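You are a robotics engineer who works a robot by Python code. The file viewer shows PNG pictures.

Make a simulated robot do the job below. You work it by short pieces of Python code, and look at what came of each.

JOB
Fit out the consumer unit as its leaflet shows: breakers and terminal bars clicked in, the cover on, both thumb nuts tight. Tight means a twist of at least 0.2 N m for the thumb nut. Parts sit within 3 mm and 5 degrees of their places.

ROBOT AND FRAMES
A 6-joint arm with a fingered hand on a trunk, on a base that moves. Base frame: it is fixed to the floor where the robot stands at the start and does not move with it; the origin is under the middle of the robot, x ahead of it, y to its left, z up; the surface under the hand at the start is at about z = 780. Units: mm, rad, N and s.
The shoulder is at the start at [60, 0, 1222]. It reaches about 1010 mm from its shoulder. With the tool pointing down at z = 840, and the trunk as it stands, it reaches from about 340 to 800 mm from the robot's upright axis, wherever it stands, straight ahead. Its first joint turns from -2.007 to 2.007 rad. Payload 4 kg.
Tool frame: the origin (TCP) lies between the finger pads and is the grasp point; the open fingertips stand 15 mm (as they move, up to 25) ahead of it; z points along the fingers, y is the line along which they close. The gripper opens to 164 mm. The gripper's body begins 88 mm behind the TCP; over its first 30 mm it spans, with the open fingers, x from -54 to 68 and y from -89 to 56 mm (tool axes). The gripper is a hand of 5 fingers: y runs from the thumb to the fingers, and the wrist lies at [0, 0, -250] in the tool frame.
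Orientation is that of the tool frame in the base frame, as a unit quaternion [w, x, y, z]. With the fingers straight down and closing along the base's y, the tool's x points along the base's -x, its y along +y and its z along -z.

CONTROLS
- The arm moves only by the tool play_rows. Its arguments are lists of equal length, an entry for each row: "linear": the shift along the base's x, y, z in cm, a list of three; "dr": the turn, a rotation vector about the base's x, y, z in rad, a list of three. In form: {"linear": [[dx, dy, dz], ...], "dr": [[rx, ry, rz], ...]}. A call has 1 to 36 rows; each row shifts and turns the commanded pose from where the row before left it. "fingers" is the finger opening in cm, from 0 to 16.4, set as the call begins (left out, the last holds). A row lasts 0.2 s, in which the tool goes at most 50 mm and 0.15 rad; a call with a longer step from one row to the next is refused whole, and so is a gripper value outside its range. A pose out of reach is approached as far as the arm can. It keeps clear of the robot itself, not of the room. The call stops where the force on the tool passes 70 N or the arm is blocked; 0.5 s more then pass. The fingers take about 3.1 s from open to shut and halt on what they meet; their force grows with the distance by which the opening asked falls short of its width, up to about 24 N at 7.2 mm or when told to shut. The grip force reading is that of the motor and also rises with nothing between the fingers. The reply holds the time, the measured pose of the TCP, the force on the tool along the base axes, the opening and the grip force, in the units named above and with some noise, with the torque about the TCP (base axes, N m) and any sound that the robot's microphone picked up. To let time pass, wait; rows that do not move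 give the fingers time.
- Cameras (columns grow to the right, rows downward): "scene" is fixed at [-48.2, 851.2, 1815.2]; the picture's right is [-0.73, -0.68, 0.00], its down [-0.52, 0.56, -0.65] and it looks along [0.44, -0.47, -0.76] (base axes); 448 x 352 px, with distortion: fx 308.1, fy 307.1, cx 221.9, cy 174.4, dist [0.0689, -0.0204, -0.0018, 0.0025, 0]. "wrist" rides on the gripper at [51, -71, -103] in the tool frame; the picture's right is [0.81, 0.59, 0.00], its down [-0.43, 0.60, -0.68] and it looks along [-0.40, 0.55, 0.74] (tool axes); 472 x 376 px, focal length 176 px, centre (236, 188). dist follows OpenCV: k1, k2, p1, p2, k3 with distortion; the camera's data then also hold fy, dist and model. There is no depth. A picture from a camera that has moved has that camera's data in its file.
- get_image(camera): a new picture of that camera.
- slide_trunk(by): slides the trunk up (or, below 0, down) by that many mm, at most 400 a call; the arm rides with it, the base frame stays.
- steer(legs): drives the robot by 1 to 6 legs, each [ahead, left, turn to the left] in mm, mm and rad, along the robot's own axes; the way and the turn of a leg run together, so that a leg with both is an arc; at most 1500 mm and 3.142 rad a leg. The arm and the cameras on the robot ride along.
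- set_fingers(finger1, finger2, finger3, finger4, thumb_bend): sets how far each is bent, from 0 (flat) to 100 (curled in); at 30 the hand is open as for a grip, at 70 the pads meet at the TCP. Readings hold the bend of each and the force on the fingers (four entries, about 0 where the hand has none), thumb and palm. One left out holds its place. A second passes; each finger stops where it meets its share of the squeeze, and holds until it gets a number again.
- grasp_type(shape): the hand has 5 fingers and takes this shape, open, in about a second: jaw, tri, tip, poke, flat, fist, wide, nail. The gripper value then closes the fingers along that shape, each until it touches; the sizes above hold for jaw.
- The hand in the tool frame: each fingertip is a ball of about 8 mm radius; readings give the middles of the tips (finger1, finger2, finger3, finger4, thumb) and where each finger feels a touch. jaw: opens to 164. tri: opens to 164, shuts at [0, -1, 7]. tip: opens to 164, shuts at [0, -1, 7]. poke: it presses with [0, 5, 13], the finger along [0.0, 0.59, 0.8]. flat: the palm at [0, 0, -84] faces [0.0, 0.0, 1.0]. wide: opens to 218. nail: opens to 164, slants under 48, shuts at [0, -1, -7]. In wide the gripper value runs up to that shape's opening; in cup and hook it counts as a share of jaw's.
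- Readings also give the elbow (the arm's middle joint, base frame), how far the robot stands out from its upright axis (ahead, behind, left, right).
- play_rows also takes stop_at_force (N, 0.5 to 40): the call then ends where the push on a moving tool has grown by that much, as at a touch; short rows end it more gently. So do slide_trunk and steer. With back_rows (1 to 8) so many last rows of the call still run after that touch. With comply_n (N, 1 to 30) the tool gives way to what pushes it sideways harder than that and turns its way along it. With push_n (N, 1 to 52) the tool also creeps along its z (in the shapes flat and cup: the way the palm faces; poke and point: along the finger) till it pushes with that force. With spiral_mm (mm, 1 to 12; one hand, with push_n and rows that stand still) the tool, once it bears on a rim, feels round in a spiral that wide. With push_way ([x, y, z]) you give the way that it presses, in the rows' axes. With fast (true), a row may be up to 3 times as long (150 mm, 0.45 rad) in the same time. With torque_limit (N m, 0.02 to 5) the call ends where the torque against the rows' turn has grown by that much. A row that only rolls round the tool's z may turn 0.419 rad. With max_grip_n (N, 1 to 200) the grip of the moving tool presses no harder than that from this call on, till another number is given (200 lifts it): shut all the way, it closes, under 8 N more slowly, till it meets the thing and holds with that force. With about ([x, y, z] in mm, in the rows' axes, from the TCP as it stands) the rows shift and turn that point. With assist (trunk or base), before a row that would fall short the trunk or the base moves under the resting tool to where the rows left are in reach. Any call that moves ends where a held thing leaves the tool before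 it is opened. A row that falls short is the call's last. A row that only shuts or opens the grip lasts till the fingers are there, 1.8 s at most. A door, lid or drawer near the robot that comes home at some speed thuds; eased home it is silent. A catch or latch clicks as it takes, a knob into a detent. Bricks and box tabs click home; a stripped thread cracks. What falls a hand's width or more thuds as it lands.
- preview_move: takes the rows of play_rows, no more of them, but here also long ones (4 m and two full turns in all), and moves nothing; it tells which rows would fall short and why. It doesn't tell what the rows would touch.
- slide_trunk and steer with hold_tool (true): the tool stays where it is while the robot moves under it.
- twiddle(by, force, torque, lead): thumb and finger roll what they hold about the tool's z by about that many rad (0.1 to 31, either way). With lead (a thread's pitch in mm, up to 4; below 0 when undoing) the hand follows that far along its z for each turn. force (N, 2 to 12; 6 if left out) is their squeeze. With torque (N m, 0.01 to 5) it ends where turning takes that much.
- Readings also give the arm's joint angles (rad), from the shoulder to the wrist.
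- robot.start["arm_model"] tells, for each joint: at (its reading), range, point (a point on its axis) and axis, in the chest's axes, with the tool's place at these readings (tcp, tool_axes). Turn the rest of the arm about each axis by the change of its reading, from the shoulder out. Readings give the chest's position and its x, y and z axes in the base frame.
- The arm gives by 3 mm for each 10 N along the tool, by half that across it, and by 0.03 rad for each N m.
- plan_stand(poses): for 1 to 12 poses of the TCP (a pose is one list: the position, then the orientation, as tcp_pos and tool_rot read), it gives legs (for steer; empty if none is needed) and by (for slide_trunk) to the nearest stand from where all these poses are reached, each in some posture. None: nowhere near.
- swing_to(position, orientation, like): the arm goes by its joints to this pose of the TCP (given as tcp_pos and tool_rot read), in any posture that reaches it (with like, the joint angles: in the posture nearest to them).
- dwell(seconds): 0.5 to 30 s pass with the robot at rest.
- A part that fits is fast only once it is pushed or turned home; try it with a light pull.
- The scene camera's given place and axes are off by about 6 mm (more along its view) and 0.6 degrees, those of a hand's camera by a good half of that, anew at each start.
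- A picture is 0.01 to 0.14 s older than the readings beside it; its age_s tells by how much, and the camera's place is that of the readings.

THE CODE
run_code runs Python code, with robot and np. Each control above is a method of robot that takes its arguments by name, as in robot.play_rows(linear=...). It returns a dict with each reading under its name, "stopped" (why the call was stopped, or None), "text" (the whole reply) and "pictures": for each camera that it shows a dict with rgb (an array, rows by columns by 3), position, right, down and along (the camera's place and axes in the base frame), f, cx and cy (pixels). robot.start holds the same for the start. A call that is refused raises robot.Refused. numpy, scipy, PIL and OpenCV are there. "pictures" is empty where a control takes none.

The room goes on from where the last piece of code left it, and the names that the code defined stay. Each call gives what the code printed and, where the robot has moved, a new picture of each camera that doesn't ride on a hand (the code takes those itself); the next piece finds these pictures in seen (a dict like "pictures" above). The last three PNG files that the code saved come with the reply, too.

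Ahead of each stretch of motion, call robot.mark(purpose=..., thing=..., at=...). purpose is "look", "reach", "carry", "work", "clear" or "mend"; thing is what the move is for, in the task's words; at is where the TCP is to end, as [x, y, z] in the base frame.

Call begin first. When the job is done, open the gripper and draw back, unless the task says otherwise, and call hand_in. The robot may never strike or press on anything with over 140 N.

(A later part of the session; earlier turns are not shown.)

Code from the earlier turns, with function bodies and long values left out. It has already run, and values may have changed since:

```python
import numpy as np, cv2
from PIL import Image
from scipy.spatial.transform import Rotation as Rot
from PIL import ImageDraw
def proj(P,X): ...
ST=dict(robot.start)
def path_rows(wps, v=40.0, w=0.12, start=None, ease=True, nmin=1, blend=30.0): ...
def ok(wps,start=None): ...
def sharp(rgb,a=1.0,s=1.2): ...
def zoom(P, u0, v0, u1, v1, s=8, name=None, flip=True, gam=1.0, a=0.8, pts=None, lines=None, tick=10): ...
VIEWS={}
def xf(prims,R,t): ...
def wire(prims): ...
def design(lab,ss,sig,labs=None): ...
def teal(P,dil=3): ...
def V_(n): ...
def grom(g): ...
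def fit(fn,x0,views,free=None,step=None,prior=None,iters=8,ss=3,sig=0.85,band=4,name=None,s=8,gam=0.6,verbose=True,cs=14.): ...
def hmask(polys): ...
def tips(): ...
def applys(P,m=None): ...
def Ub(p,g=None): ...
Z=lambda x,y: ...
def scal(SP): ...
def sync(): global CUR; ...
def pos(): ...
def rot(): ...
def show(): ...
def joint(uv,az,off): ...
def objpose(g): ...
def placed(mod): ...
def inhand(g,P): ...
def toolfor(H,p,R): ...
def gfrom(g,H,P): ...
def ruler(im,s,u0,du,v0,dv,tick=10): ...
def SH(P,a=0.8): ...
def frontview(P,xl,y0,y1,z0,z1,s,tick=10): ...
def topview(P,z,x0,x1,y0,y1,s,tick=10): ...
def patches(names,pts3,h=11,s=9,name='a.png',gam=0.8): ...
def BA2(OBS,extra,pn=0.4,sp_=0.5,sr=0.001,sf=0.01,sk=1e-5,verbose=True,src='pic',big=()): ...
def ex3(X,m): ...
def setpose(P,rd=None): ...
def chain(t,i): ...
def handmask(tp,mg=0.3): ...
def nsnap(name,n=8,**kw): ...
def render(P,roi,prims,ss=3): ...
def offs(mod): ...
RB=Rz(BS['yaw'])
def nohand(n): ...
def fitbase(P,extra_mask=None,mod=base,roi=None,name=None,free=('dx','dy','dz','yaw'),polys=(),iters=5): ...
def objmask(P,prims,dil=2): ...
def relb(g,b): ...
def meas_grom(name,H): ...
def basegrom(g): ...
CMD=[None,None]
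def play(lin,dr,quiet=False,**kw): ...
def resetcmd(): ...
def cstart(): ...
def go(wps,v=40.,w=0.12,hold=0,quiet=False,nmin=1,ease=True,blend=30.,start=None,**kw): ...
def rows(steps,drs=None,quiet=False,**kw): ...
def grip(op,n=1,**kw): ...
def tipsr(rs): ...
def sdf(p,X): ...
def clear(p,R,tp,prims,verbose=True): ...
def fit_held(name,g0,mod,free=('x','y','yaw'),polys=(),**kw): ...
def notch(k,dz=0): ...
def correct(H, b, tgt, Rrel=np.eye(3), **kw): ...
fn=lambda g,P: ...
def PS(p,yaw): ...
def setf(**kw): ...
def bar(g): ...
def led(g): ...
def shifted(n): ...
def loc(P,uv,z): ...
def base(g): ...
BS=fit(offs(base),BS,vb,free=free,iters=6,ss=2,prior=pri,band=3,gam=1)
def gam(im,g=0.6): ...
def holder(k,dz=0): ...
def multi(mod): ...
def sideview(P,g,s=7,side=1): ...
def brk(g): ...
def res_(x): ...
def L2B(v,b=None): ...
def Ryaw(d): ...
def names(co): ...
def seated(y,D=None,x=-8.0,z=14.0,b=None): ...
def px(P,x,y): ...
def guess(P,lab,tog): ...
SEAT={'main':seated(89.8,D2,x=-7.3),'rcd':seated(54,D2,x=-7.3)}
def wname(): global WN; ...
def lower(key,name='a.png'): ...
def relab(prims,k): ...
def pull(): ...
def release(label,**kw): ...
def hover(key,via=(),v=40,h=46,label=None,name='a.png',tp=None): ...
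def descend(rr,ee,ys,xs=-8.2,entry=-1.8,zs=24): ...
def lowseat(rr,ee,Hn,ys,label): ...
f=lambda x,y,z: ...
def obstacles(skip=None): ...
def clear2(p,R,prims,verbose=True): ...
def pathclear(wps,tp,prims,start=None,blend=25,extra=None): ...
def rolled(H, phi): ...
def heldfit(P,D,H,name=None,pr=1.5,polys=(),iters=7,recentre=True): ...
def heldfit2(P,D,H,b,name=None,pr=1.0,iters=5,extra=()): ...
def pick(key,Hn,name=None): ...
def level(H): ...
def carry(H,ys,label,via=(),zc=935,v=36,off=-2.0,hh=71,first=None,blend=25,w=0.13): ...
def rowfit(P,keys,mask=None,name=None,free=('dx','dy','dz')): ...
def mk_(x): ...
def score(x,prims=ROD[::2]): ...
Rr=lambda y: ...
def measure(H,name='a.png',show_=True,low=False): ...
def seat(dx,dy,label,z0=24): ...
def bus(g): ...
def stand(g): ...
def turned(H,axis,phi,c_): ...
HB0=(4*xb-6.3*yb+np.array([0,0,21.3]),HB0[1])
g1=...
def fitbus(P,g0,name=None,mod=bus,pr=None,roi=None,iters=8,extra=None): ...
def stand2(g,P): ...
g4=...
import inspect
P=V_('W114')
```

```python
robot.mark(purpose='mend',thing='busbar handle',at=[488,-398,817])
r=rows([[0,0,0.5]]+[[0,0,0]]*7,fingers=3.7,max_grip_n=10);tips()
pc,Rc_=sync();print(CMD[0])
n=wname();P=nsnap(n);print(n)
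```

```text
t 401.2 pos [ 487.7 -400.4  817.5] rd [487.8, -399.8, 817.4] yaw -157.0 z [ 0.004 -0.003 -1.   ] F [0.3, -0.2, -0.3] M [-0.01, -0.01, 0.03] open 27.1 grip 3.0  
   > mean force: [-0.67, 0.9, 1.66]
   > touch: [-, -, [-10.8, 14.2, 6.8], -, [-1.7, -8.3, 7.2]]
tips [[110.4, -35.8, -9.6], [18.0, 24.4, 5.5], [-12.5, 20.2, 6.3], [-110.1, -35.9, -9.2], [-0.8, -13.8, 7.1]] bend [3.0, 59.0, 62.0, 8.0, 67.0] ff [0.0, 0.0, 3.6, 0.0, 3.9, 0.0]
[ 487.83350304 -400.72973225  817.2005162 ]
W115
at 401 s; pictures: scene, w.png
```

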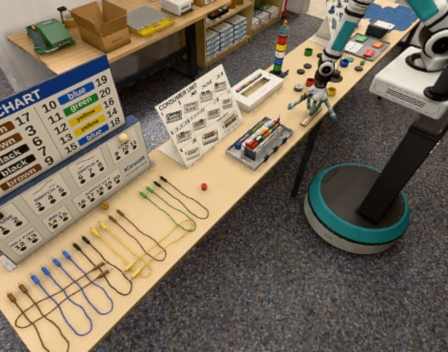

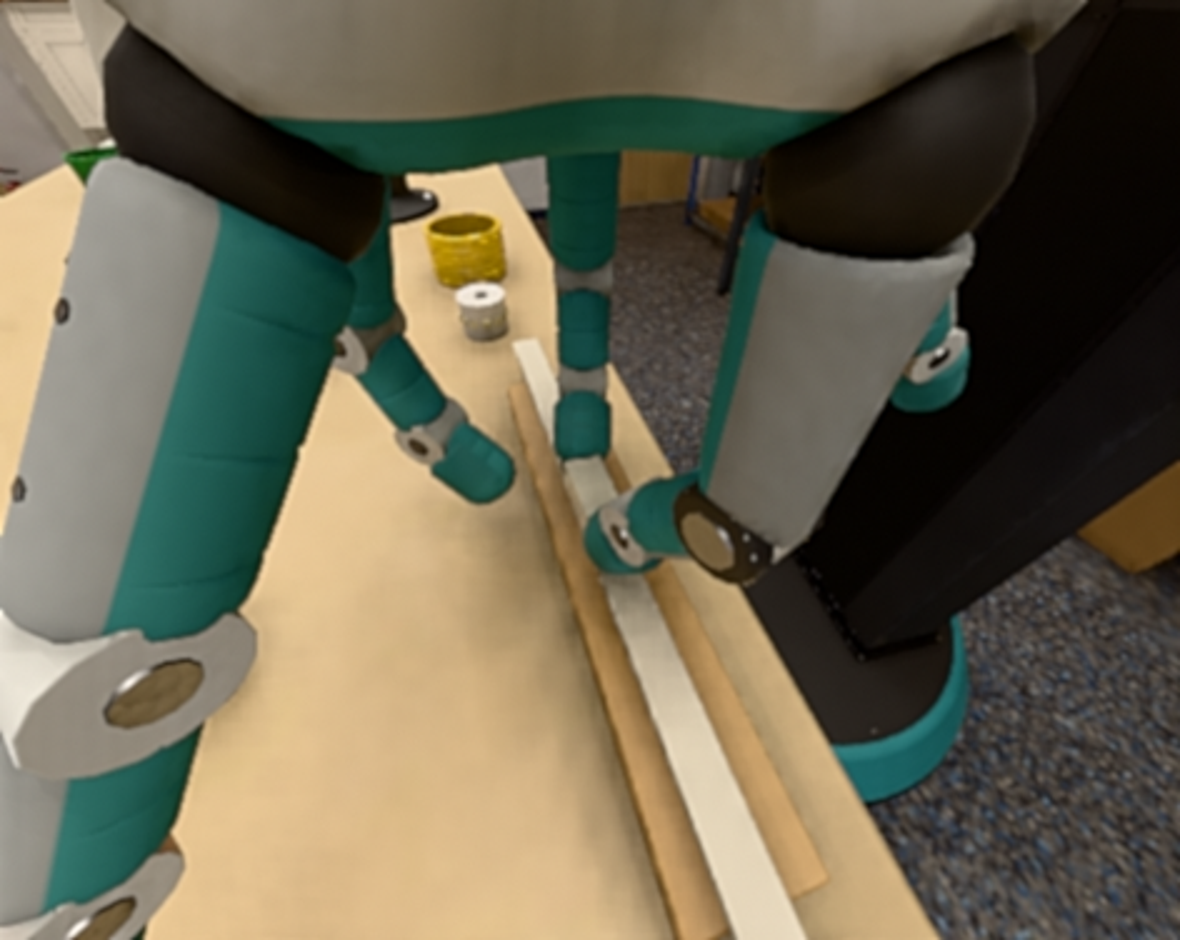

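```python
robot.mark(purpose='reach',thing='busbar handle',at=[488,-400,817])
r=rows([[0,0,0]]*5,fingers=1.8,max_grip_n=10);tips()
n=wname();P=nsnap(n);print(n)
```

```text
t 402.3 pos [ 487.7 -400.3  817.6] rd [487.8, -399.7, 817.5] yaw -157.0 z [ 0.004 -0.005 -1.   ] F [-1.0, -0.1, -0.4] M [-0.05, 0.03, 0.0] open 23.9 grip 9.7  
   > mean force: [-0.51, 0.45, 0.48]
   > touch: [-, -, [-11.2, 14.7, 6.4], -, [-2.8, -6.6, 6.9]]
tips [[90.6, -29.7, 4.7], [14.5, 21.0, 3.7], [-12.1, 20.0, 6.5], [-89.8, -28.5, 3.4], [0.1, -10.7, 7.2]] bend [25.0, 62.0, 62.0, 26.0, 68.0] ff [0.1, 0.1, 8.6, 0.0, 9.0, 0.1]
W116
at 402 s; pictures: scene, w.png
```

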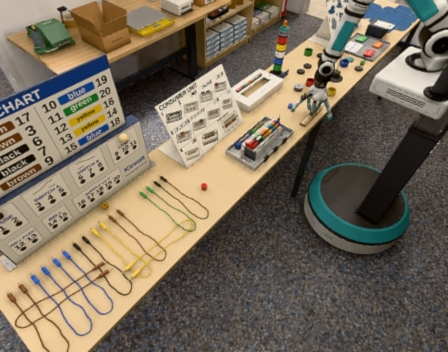

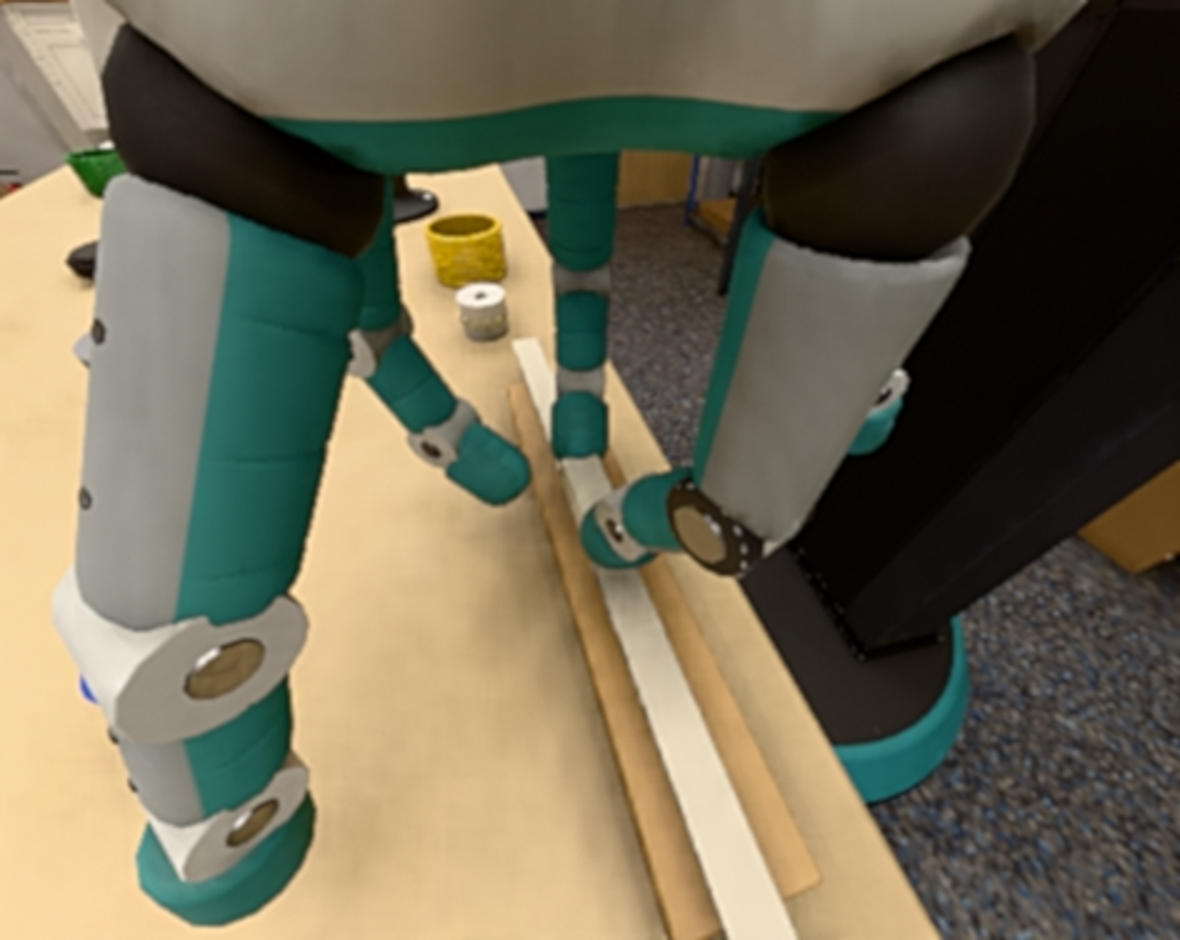

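```python
robot.mark(purpose='carry',thing='busbar',at=[488,-400,842])
setf(finger1=0,finger2=0,finger4=0)
T=np.array(ST['fingertips']);ff=ST['finger forces']
if ff[2]>4 and ff[4]>4 and T[2,2]>4.5 and T[4,2]>4.5:
    r=rows([[0,0,2],[0,0,4],[0,0,6],[0,0,7],[0,0,5],[0,0,2],[0,0,0],[0,0,0]]);tips()
n=wname();P=nsnap(n);print(n)
```

```text
t 403.6 pos [ 487.8 -400.3  817.5] rd [487.9, -399.7, 817.5] yaw -157.0 z [ 0.004 -0.004 -1.   ] F [-1.5, -0.6, 0.5] M [-0.02, 0.02, 0.02] open 93.4 grip 9.5  
   > mean force: [-0.61, 0.73, 0.53]
   > touch: [-, -, [-11.0, 14.6, 6.8], -, [-2.1, -6.8, 5.6]]
tips [[105.4, -34.5, -4.6], [27.0, 37.2, 8.8], [-12.1, 20.0, 6.5], [-104.8, -33.5, -5.6], [-0.2, -12.2, 5.4]] bend [13.0, 51.0, 62.0, 13.0, 68.0] ff [0.0, 0.0, 9.5, 0.1, 9.6, 0.0]
t 405.3 pos [ 486.8 -401.5  842. ] rd [486.3, -402.0, 841.4] yaw -156.8 z [ 0.003 -0.003 -1.   ] F [0.2, 0.4, 0.2] M [0.03, 0.01, -0.01] open 95.8 grip 9.4  
   > mean force: [0.23, 0.31, -0.75]
   > touch: [-, -, [-11.7, 14.5, 6.9], -, [-2.2, -7.7, 7.1]]
tips [[107.3, -34.1, -7.1], [28.8, 40.6, 8.9], [-12.8, 21.4, 6.7], [-108.3, -34.7, -7.4], [-0.2, -12.2, 5.4]] bend [11.0, 49.0, 62.0, 11.0, 68.0] ff [0.0, 0.1, 9.1, 0.0, 9.4, 0.0]
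W117
at 405 s; pictures: scene, w.png
```

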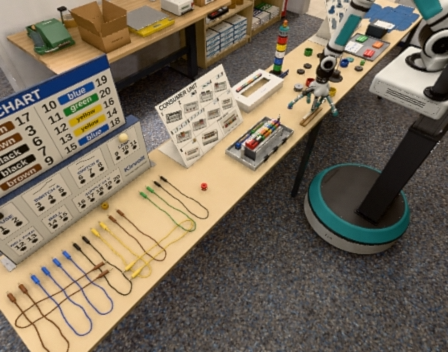

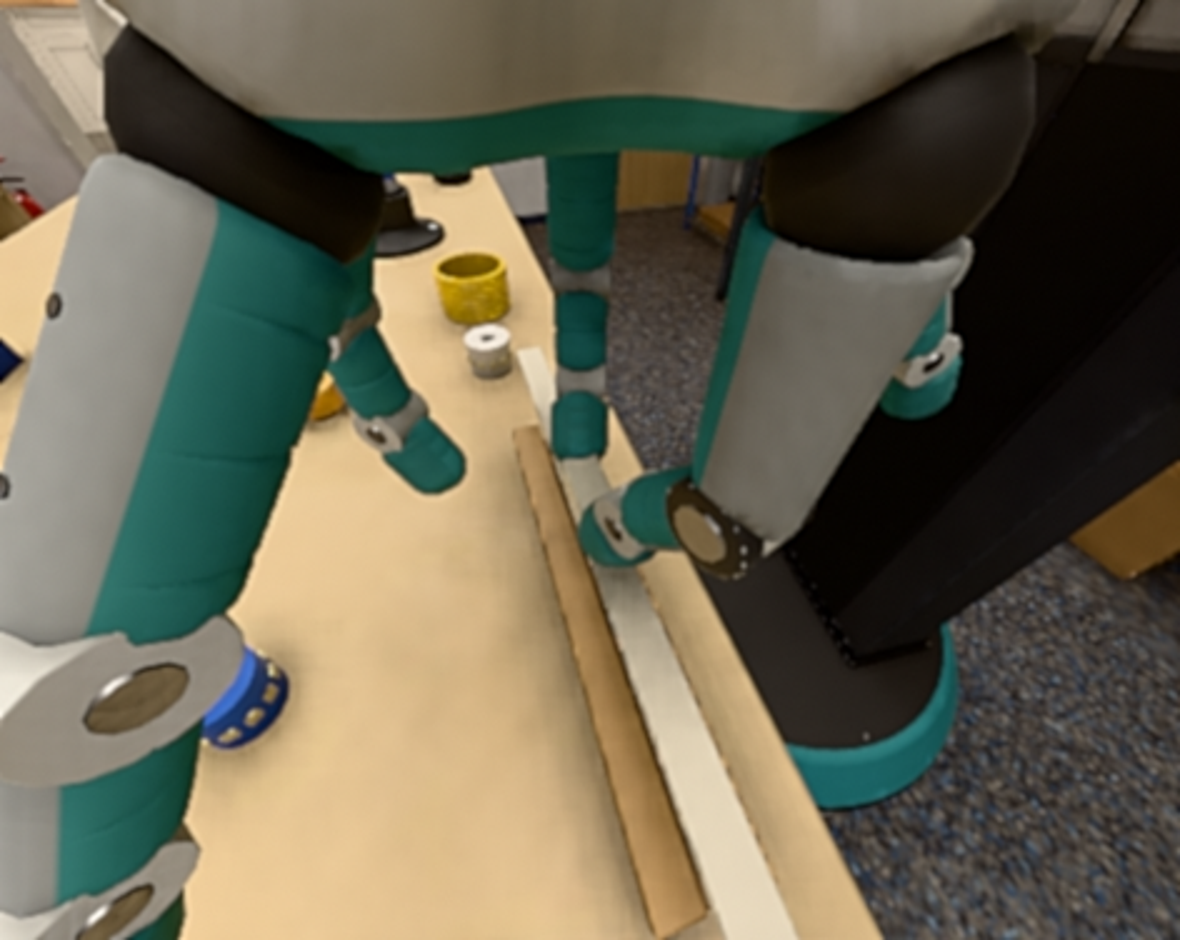

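```python
setf(finger1=0,finger2=0,finger4=0)
n=wname();P=nsnap(n);print(n)
Hn=(np.array([-7.0,4.0,21.3]),HB0[1])
g0_=gfrom(g4,Hn,P)
st_=dict(g1,x=g1['x']+3.3,y=g1['y']-4,z=795)
def stand3(g,P): return placed(bus)(g,P)+placed(lambda q: stand(q)[3:])(dict(g1,x=g1['x']+g['sx'],y=g1['y']+g['sy'],z=g['sz'],yaw=g['syaw']),P)
g0_.update(sx=3.3,sy=-4,sz=794.5,syaw=g1['yaw'])
print({k:round(float(g0_[k]),2) for k in ['x','y','z','yaw','rx','ry']})
g5b=fit(stand3,g0_,[(P,None)],free=['x','y','z','yaw','rx','ry','sx','sy','syaw'],prior={'z':0.4,'y':0.5,'rx':2,'ry':0.5},step={'yaw':0.2,'rx':0.3,'ry':2,'syaw':0.2},iters=10,ss=2,name='f.png',gam=1)
```

```text
t 406.5 pos [ 486.9 -401.5  841.9] rd [486.4, -402.0, 841.3] yaw -156.8 z [ 0.003 -0.002 -1.   ] F [-0.5, 0.1, -1.1] M [0.0, -0.02, 0.01] open 100.8 grip 9.4  
   > mean force: [0.03, 0.06, -1.04]
   > touch: [-, -, [-10.9, 16.5, 6.6], -, [-1.6, -7.6, 7.4]]
tips [[112.8, -36.1, -11.3], [42.2, 58.0, 10.2], [-12.8, 21.4, 6.7], [-112.5, -36.5, -11.1], [-0.2, -12.2, 5.4]] bend [1.0, 39.0, 62.0, 0.0, 68.0] ff [0.0, 0.0, 9.0, 0.0, 9.4, 0.0]
W118
{'x': 482.13, 'y': -407.97, 'z': 820.57, 'yaw': 5.18, 'rx': -0.16, 'ry': -0.17}
x=483.72(0.05) y=-408.66(0.07) z=819.64(0.10) yaw=4.03(0.03) rx=2.27(0.09) ry=0.71(0.37) sx=4.00(0.09) sy=-5.35(0.11) syaw=4.17(0.08) rms 6.9
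at 407 s; pictures: scene, w.png, f.png
```

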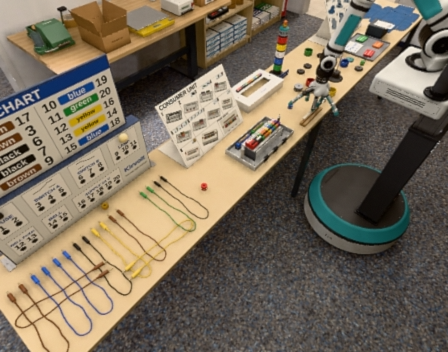

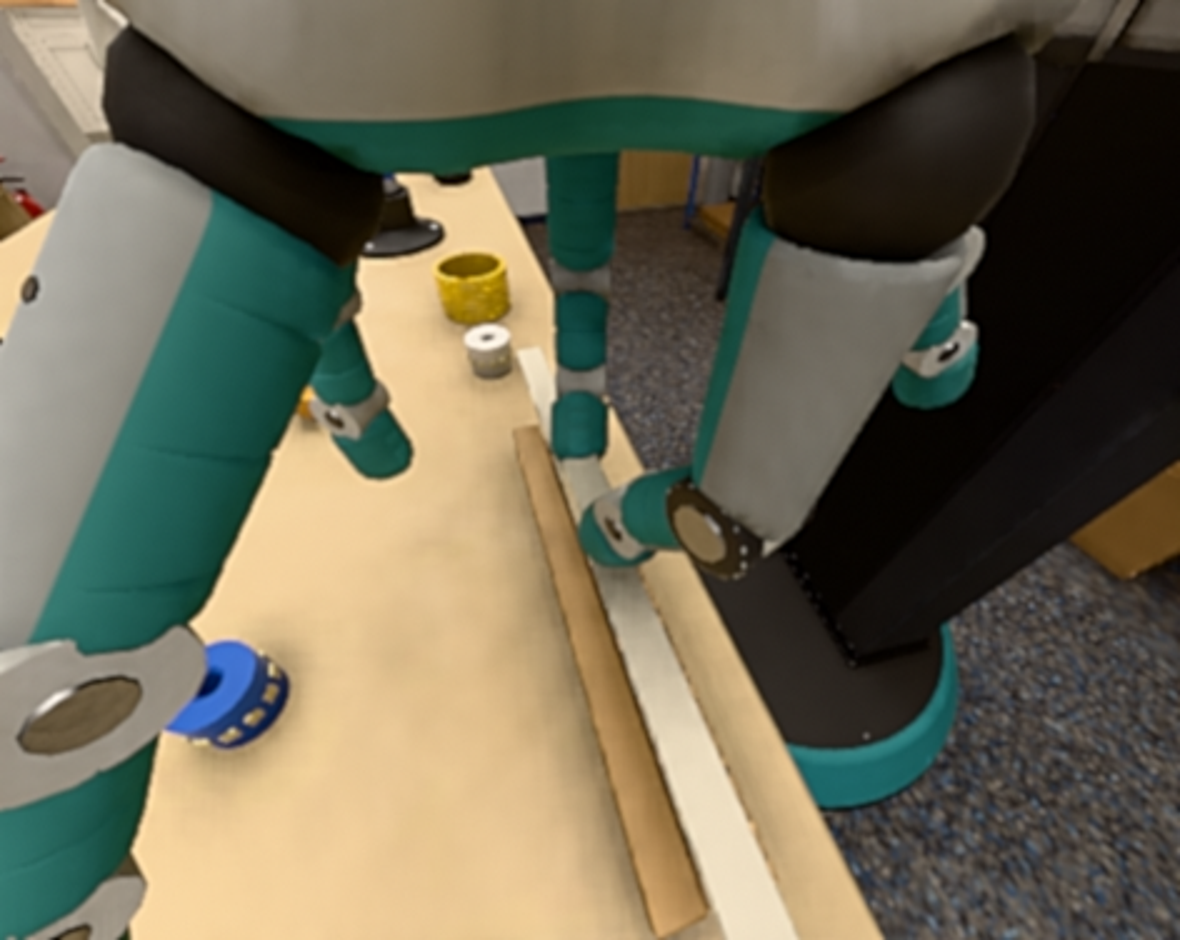

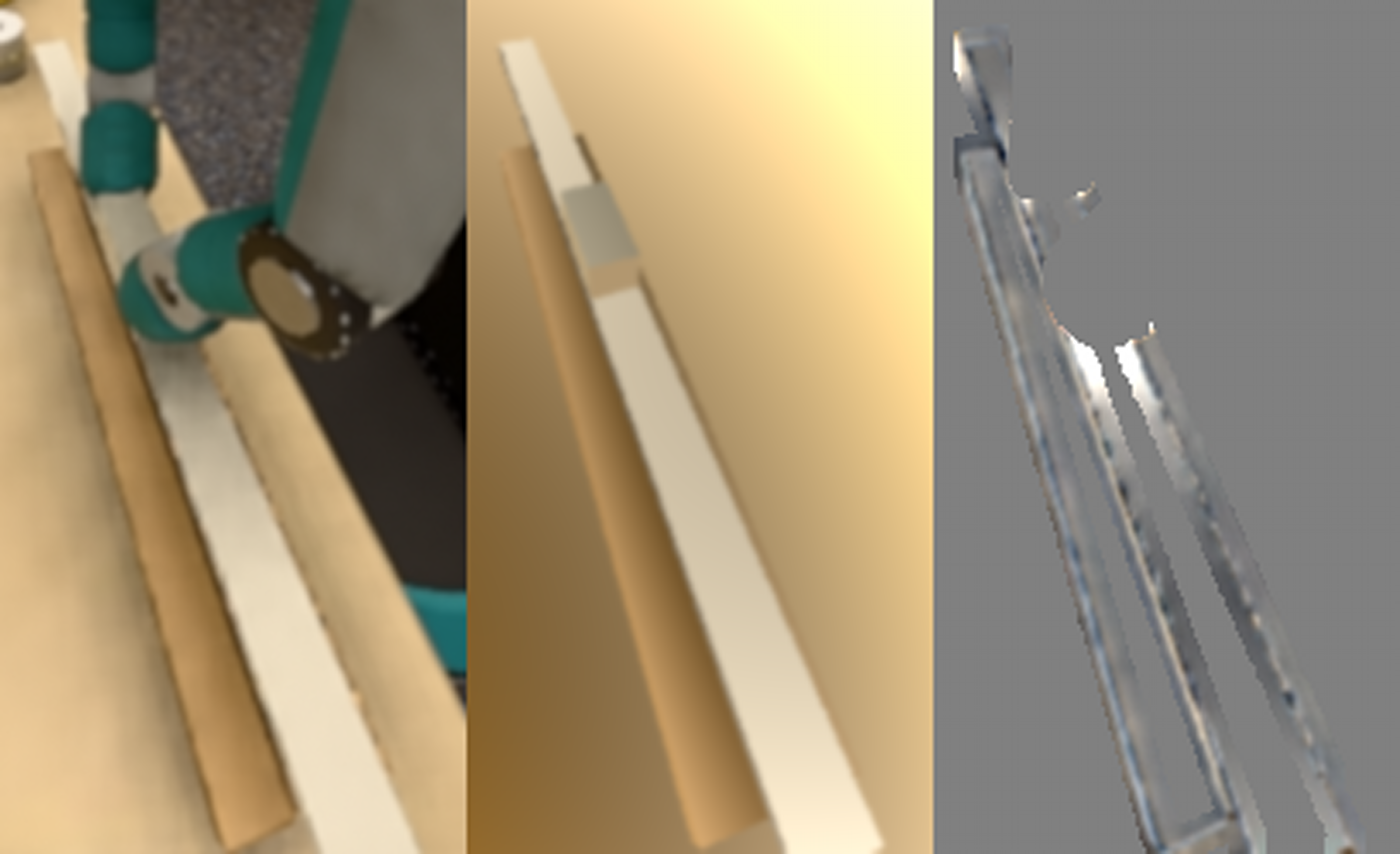

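```python
HBc=inhand(g5b,P);print(HBc[0],Rot.from_matrix(HB0[1].T@HBc[1]).as_euler('xyz',degrees=True))
print({k:round(float(BS[k]),2) for k in ['x','y','z','yaw']})
ob=obstacles()
for h in (0,20):
    pt,Rt=toolfor(HBc,Ub([-42.6,-0.3,56.6+h]),RB)
    print(h,pt.round(1),Rt[:,2].round(3))
    for r2,z2 in [(71.7,10),(90,7),(103,0),(114,-9)]:
        T=np.array(ST['fingertips']);T[1]=[r2*np.cos(np.radians(54)),r2*np.sin(np.radians(54)),z2];print(r2,end=' ');clear(pt,Rt,T,ob)
```

```text
[-5.81946834  5.25328526 22.24526597] [ 2.41971915  0.88438201 -1.14731397]
{'x': 544.87, 'y': -57.49, 'z': 780.22, 'yaw': 3.48}
0 [505.3 -52.4 858.8] [ 0.018 -0.041 -0.999]
71.7 f1 29.7(lab2 link0) | f2 -3.0(lab2 link0) | f3 6.9(lab2 link0) | f4 87.1(lab6 link0) | th 6.1(lab2 link0)
90 f1 29.7(lab2 link0) | f2 10.3(lab1 link0) | f3 6.9(lab2 link0) | f4 87.1(lab6 link0) | th 6.1(lab2 link0)
103 f1 29.7(lab2 link0) | f2 20.2(lab1 link0) | f3 6.9(lab2 link0) | f4 87.1(lab6 link0) | th 6.1(lab2 link0)
114 f1 29.7(lab2 link0) | f2 31.5(lab2 link0) | f3 6.9(lab2 link0) | f4 87.1(lab6 link0) | th 6.1(lab2 link0)
20 [505.3 -52.4 878.8] [ 0.018 -0.041 -0.999]
71.7 f1 41.6(lab2 link0) | f2 4.3(lab2 link0) | f3 11.7(lab2 link0) | f4 100.9(lab6 link0) | th 10.9(lab2 link0)
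90 f1 41.6(lab2 link0) | f2 16.9(lab2 link0) | f3 11.7(lab2 link0) | f4 100.9(lab6 link0) | th 10.9(lab2 link0)
103 f1 41.6(lab2 link0) | f2 29.9(lab2 link0) | f3 11.7(lab2 link0) | f4 100.9(lab6 link0) | th 10.9(lab2 link0)
114 f1 41.6(lab2 link0) | f2 42.6(lab2 link0) | f3 11.7(lab2 link0) | f4 100.9(lab6 link0) | th 10.9(lab2 link0)
at 407 s; pictures: none, as the robot has not moved
```

```python
pt,Rt=toolfor(HBc,Ub([-42.6,-0.3,56.6+22]),RB)
robot.mark(purpose='carry',thing='busbar',at=pt.round().tolist())
setf(finger2=0)
if ST['bend'][1]>24: setf(finger2=0)
pc,Rc_=sync()
wps=[(np.array([490,-375,895.]),Rc_),(pt+[-2,-40,18],Rt),(pt,Rt)]
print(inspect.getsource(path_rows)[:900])
c=pathclear(wps,np.array(ST['fingertips']),ob)
print(c,ok(wps))
```

```text
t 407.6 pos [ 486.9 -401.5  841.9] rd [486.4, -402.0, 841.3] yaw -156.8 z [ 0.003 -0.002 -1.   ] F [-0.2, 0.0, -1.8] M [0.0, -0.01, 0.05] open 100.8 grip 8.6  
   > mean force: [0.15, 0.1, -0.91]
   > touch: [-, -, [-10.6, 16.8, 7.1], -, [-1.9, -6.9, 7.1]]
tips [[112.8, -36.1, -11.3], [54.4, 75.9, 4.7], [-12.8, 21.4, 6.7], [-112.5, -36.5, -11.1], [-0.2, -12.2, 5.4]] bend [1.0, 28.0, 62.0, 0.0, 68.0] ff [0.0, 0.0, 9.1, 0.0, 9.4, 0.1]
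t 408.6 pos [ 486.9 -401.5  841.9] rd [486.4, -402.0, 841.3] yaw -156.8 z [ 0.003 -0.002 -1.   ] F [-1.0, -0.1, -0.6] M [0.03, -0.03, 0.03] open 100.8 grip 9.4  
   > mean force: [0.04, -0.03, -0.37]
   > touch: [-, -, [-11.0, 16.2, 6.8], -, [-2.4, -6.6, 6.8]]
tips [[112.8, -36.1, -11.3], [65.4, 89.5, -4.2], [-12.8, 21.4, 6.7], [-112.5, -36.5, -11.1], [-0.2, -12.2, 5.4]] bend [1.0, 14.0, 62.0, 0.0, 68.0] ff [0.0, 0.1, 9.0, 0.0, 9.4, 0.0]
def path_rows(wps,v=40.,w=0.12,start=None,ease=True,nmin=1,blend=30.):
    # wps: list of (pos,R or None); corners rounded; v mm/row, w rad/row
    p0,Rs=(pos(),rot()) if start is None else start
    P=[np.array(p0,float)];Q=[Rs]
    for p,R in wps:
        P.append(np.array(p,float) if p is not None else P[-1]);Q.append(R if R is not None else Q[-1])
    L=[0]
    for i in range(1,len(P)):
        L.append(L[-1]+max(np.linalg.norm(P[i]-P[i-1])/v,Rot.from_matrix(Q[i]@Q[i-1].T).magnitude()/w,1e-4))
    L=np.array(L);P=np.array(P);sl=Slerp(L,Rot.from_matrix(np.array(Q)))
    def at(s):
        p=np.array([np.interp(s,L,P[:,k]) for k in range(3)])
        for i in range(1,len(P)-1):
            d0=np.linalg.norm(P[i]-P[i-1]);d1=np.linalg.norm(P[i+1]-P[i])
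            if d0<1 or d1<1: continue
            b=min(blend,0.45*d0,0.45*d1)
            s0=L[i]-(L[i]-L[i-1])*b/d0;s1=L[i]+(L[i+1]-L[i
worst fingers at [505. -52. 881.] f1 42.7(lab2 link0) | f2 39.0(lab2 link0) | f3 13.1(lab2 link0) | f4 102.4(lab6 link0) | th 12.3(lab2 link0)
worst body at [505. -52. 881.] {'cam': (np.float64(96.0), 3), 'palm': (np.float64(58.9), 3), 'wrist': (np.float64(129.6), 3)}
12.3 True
at 409 s; pictures: scene
```

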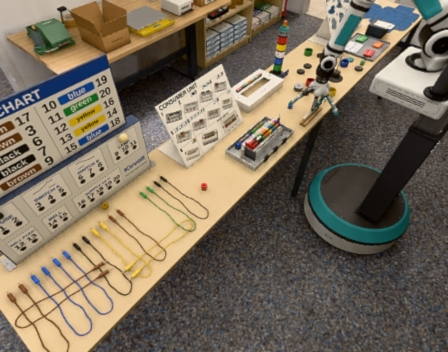

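```python
r=go(wps,v=28,w=0.05,hold=2);tips()
n=wname();P=nsnap(n);print(n)
```

```text
t 412.7 pos [506.1 -52.8 880.2] rd [505.8, -52.6, 880.1] yaw -157.3 z [ 0.016 -0.042 -0.999] F [-0.6, 0.0, -1.4] M [-0.02, -0.01, 0.01] open 100.8 grip 8.8  
   > mean force: [0.05, 0.36, -0.75]
   > touch: [-, -, [-10.7, 15.9, 7.9], -, [-1.7, -6.8, 6.8]]
tips [[112.8, -36.1, -11.3], [65.6, 89.6, -6.7], [-12.8, 21.4, 6.7], [-112.5, -36.5, -11.1], [-0.5, -11.0, 5.9]] bend [1.0, 12.0, 62.0, 0.0, 68.0] ff [0.0, 0.0, 9.0, 0.0, 9.1, 0.1]
W119
at 413 s; pictures: scene, w.png
```

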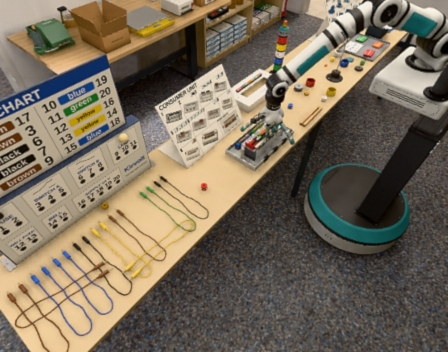

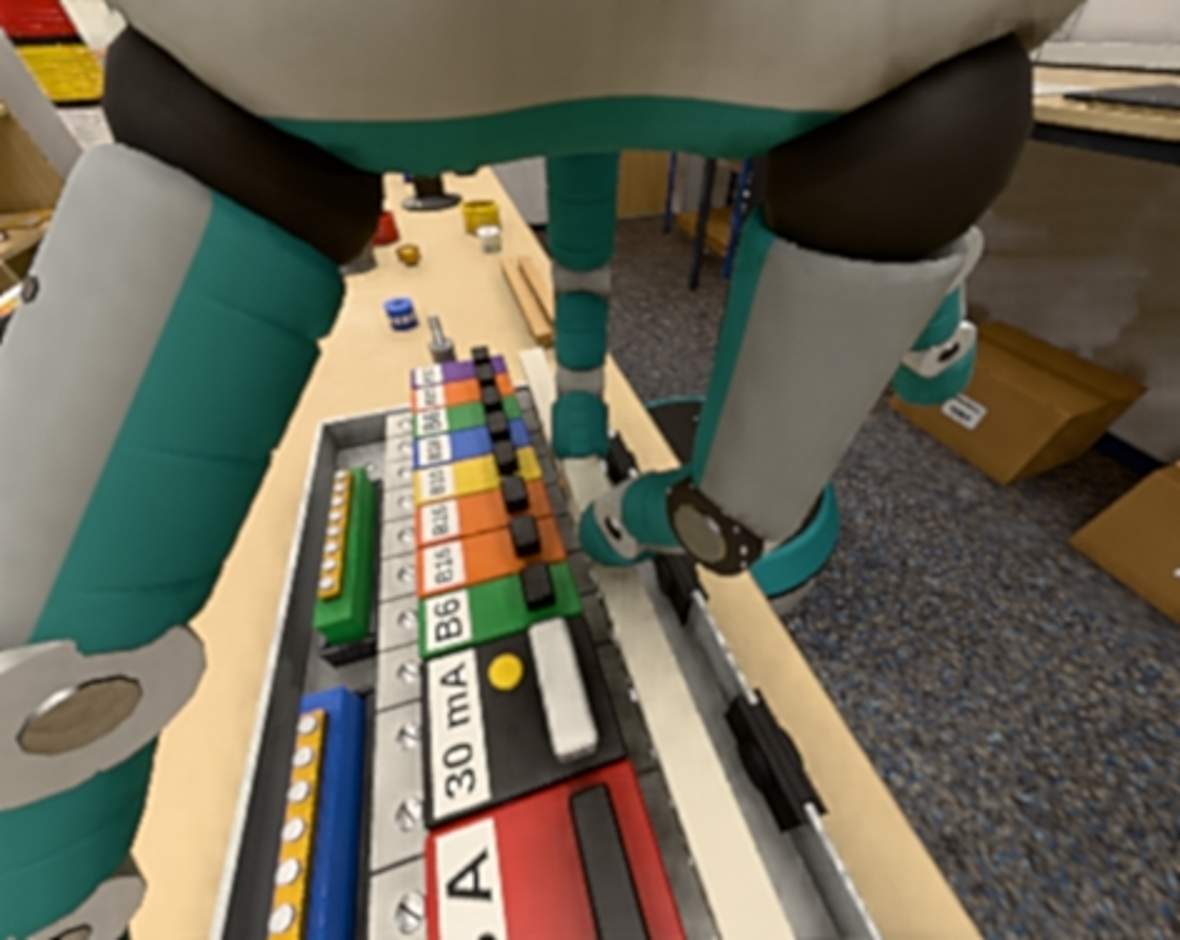

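```python
print(list(SEAT)); print({k:(round(float(v),2) if np.isscalar(v) else v) for k,v in SEAT[list(SEAT)[2]].items()})
gq=gfrom(g5b,HBc,P);relb(gq,BS)
N=[]
for j,k in enumerate(SEAT): N+=relab(placed(brk)(SEAT[k],P),6*j)
u0,v0=px(P,480,330);u1,v1=px(P,860,939)
zoom(P,min(u0,u1),max(0,min(v0,v1)),max(u0,u1),max(v0,v1),5,'z.png',gam=0.6)
zoom(P,min(u0,u1),max(0,min(v0,v1)),max(u0,u1),max(v0,v1),5,'z2.png',gam=0.6,lines=wire(placed(bus)(gq,P))+[[Ub([x_,-109,56.6]),Ub([x_,108,56.6])] for x_ in (-39.8,-45.2)]+[[Ub([-29.2,-109,80]),Ub([-29.2,108,80])]])
```

```text
['main', 'rcd', 'green1', 'orange1', 'orange2', 'yellow', 'blue', 'green2', 'orange3', 'purple']
{'x': 536.06, 'y': -31.37, 'z': 794.22, 'yaw': 3.48, 'rx': 0.0, 'ry': 0.0, 'L': 82.0, 'w': 17.3, 'h1': 42.6, 'h2': 66.0, 'Ln': 44.0, 'xn': 0.0, 's0': 2.8, 's1': 8.1, 'sd': 10.55, 'rc': 0.0, 'rl': 36.0, 'rd': 4.5, 'tx': -11.09, 'tl': 8.0, 'ti': 2.8, 'th': 6.93, 'lx': 14.64, 'll': 12.74, 'li': 0.55, 'ni': 0.1}
in base frame [-41.88  -0.77  78.02] rx ry yaw [-0.02  0.14  0.01]
at 413 s; pictures: z.png, z2.png
```

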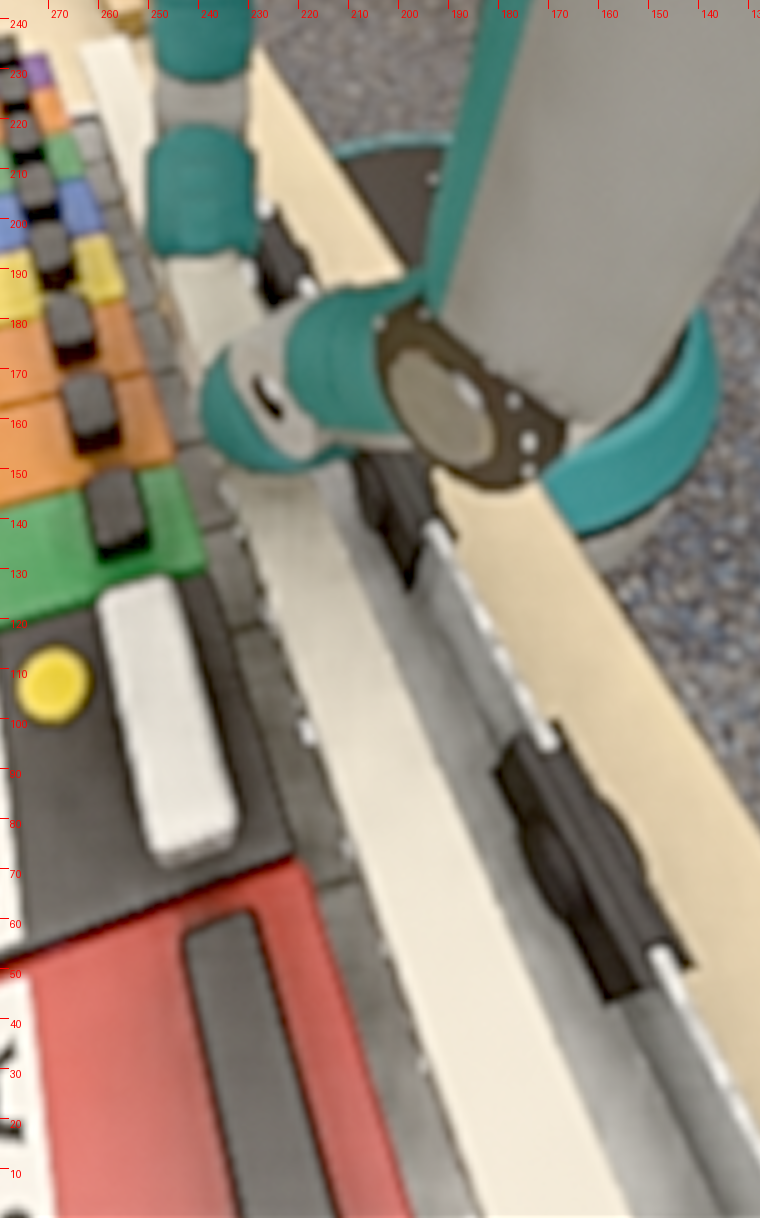

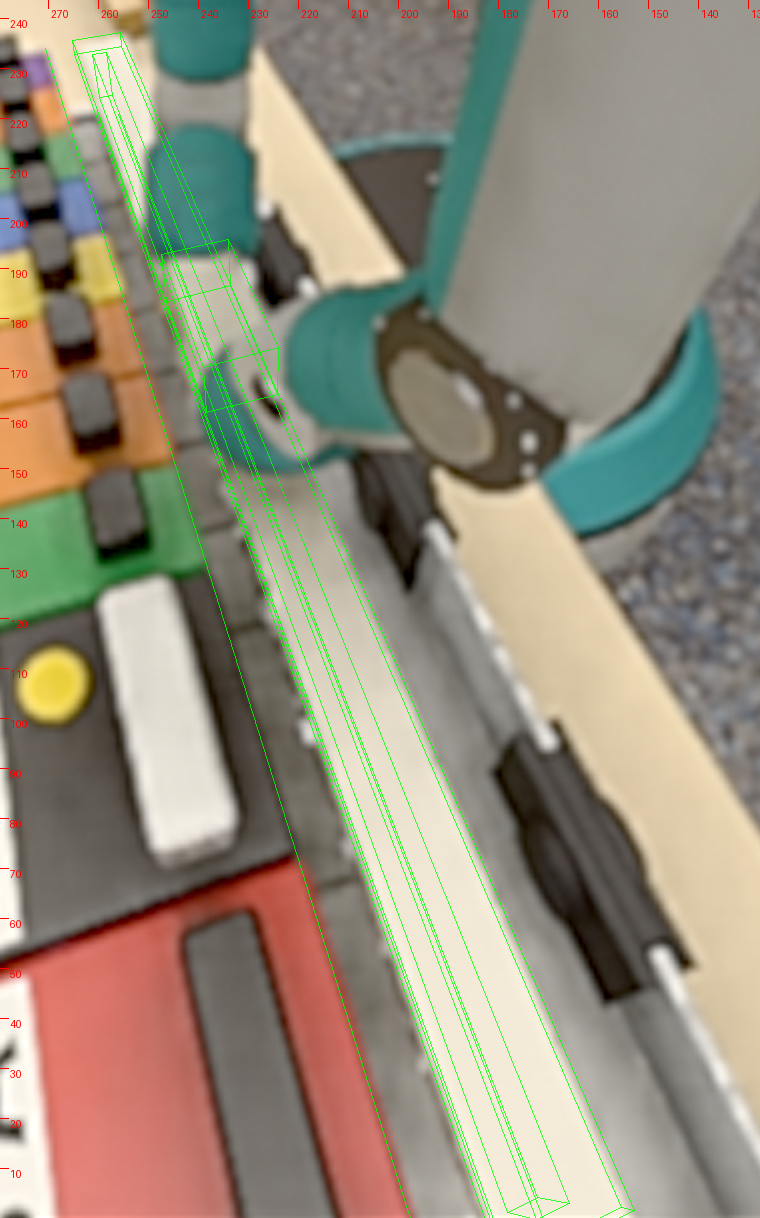

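```python
def busrow(g,P):
    B=placed(bus)(g,P)
    return relab(B,70) if False else B+xf(NROW,np.eye(3),np.array([g['dx'],g['dy'],g['dz']]))
mk=objmask(P,placed(bus)(gq,P),2)
d=rowfit(P,list(SEAT),mk,name='f.png')
```

```text
dx=-0.27(0.01) dy=-0.35(0.01) dz=0.72(0.02) rms 8.0
row offset local [-0.29 -0.33  0.72]
at 413 s; pictures: f.png
```

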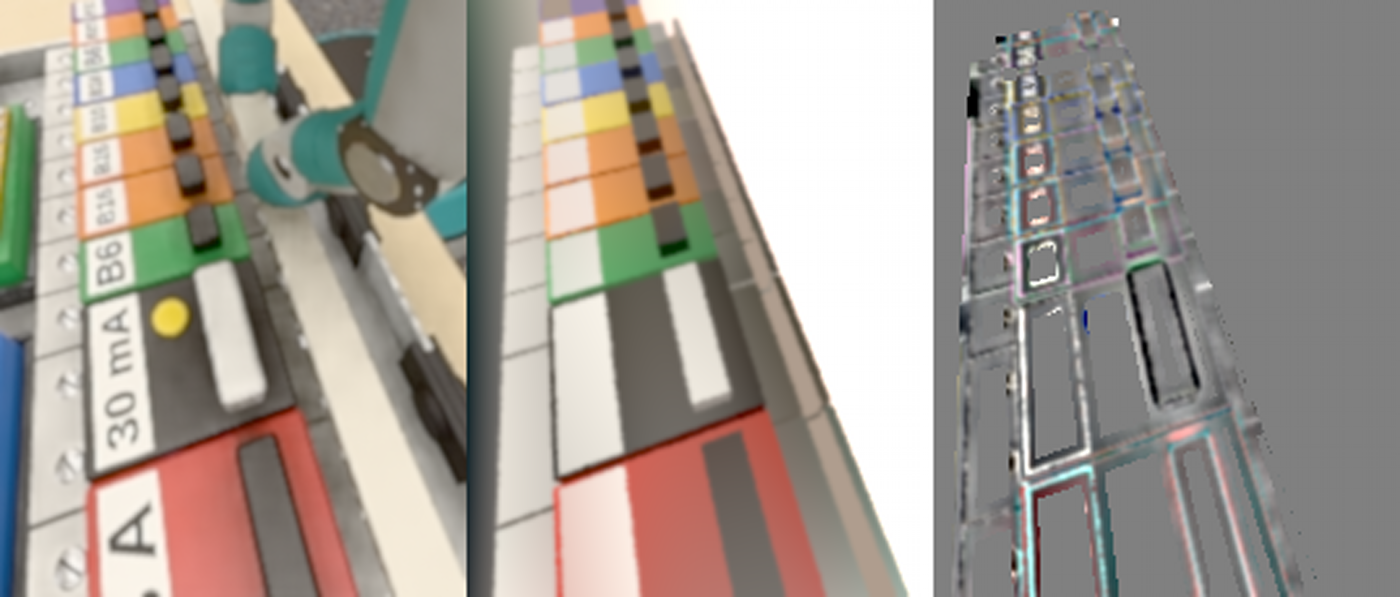

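```python
def mkrow(d):
    N=[]
    for j,k in enumerate(SEAT): N+=relab(placed(brk)(SEAT[k],None),4+5*j)
    return xf(N,np.eye(3),RB@np.array(d))
NROW=mkrow(d)
def busfit(P,gq,name='f.png',pr=None):
    f=lambda g,P: placed(bus)(g,P)+NROW
    Q=dict(P);mk=objmask(P,placed(bus)(gq,P),6);Q['hand']=P['hand']|~mk
    return fit(f,gq,[(Q,None)],free=['x','y','z','yaw','rx','ry'],prior=pr or {'z':0.3,'y':0.3,'rx':2,'ry':0.5},step={'yaw':0.2,'rx':0.3,'ry':2},iters=8,ss=2,name=name,gam=1)
g6=busfit(P,gq);relb(g6,BS)
H6=inhand(g6,P);print(H6[0],Rot.from_matrix(HB0[1].T@H6[1]).as_euler('xyz',degrees=True))
for e in (-104,0,104):
    p_,R_=objpose(g6);print(e,(RB.T@(p_+R_@[0,e,-12.5]-Ub([0,0,0]))-d).round(2))
```

```text
x=502.34(0.04) y=-61.40(0.06) z=857.64(0.09) yaw=2.69(0.03) rx=0.39(0.08) ry=1.10(0.31) rms 7.5
in base frame [-42.69  -1.33  77.42] rx ry yaw [ 0.39  1.1  -0.79]
[-6.76400838  5.48765031 22.85873572] [ 2.82511523  1.87590337 -1.90752755]
-104 [ -44.08 -104.89   63.49]
0 [-42.63  -0.91  64.2 ]
104 [-41.18 103.08  64.92]
at 413 s; pictures: f.png
```

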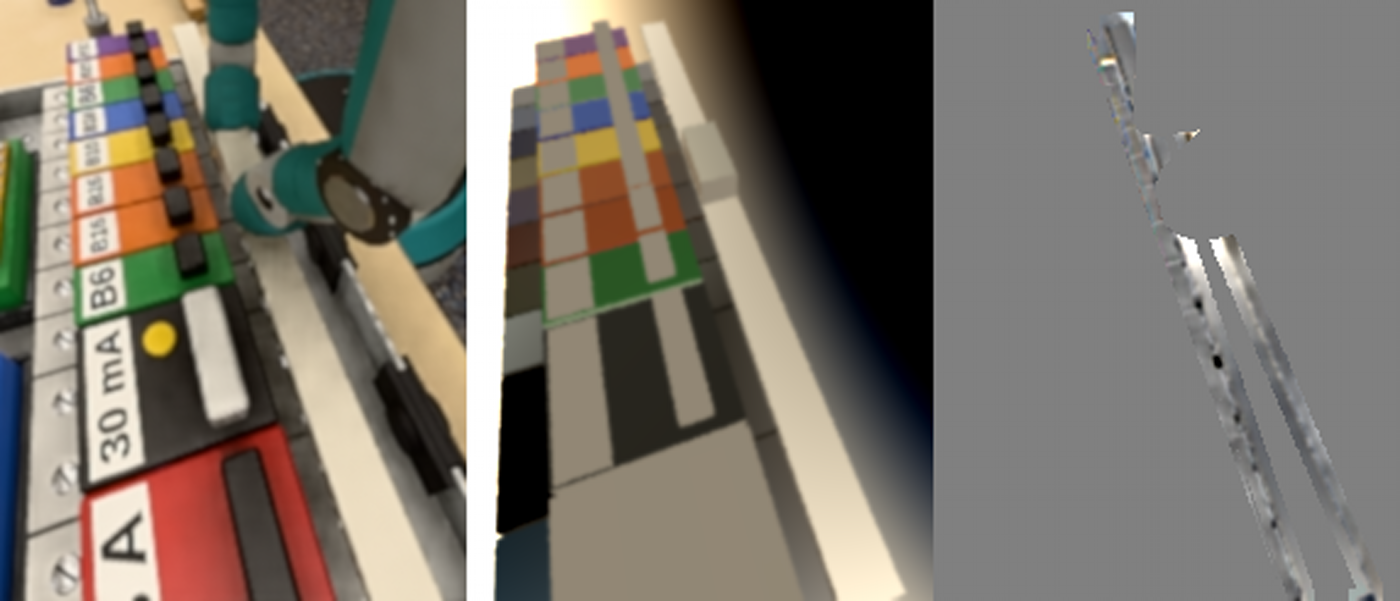

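```python
def rect(P,O,R,x0,x1,y0,y1,s=5,gam=0.7):
    # image rows = local x (descending), columns = local y (descending)
    ys=np.arange(y1,y0,-1/s);xs=np.arange(x1,x0,-1/s);Y,X=np.meshgrid(ys,xs)
    W=O+X[...,None]*R[:,0]+Y[...,None]*R[:,1];q=proj(P,W.reshape(-1,3)).reshape(*X.shape,2).astype(np.float32)
    im=np.clip(cv2.remap(sharp(P['rgb'],0.6).astype(np.float32),q[...,0],q[...,1],cv2.INTER_CUBIC),0,255)
    return (255*(im/255)**gam).astype(np.uint8)
def rectl(P,O,R,x0,x1,y0,y1,s=6,xl=(),yl=(),gam=0.7):
    im=Image.fromarray(rect(P,O,R,x0,x1,y0,y1,s,gam));dd=ImageDraw.Draw(im,'RGBA')
    for x in xl: dd.line([(0,(x1-x)*s),(im.size[0],(x1-x)*s)],fill=(0,255,0,160))
    for y in yl: dd.line([((y1-y)*s,0),((y1-y)*s,im.size[1])],fill=(0,255,0,160))
    return np.array(im)
p_,R_=objpose(g6)
A=[rectl(V_('W118'),*(lambda p,R:(p+R@[0,0,4],R))(*objpose(gfrom(g6,H6,V_('W118')))),-18,18,-118,118,xl=(-6,6),yl=(-106,106,-12.6,12.6)),
   rectl(P,p_+R_@[0,0,4],R_,-18,18,-118,118,xl=(-6,6),yl=(-106,106,-12.6,12.6)),
   rectl(P,p_,R_,-18,18,-118,118,xl=(-6,6),yl=(-106,106)),
   rectl(P,Ub(np.array([-42.6,0,80])+d),RB,-10,26,-118,118,xl=(13.4,),yl=(-108.3,107.5))]
Image.fromarray(np.vstack(A)).save('z.png')
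```

```text
at 413 s; pictures: z.png
```

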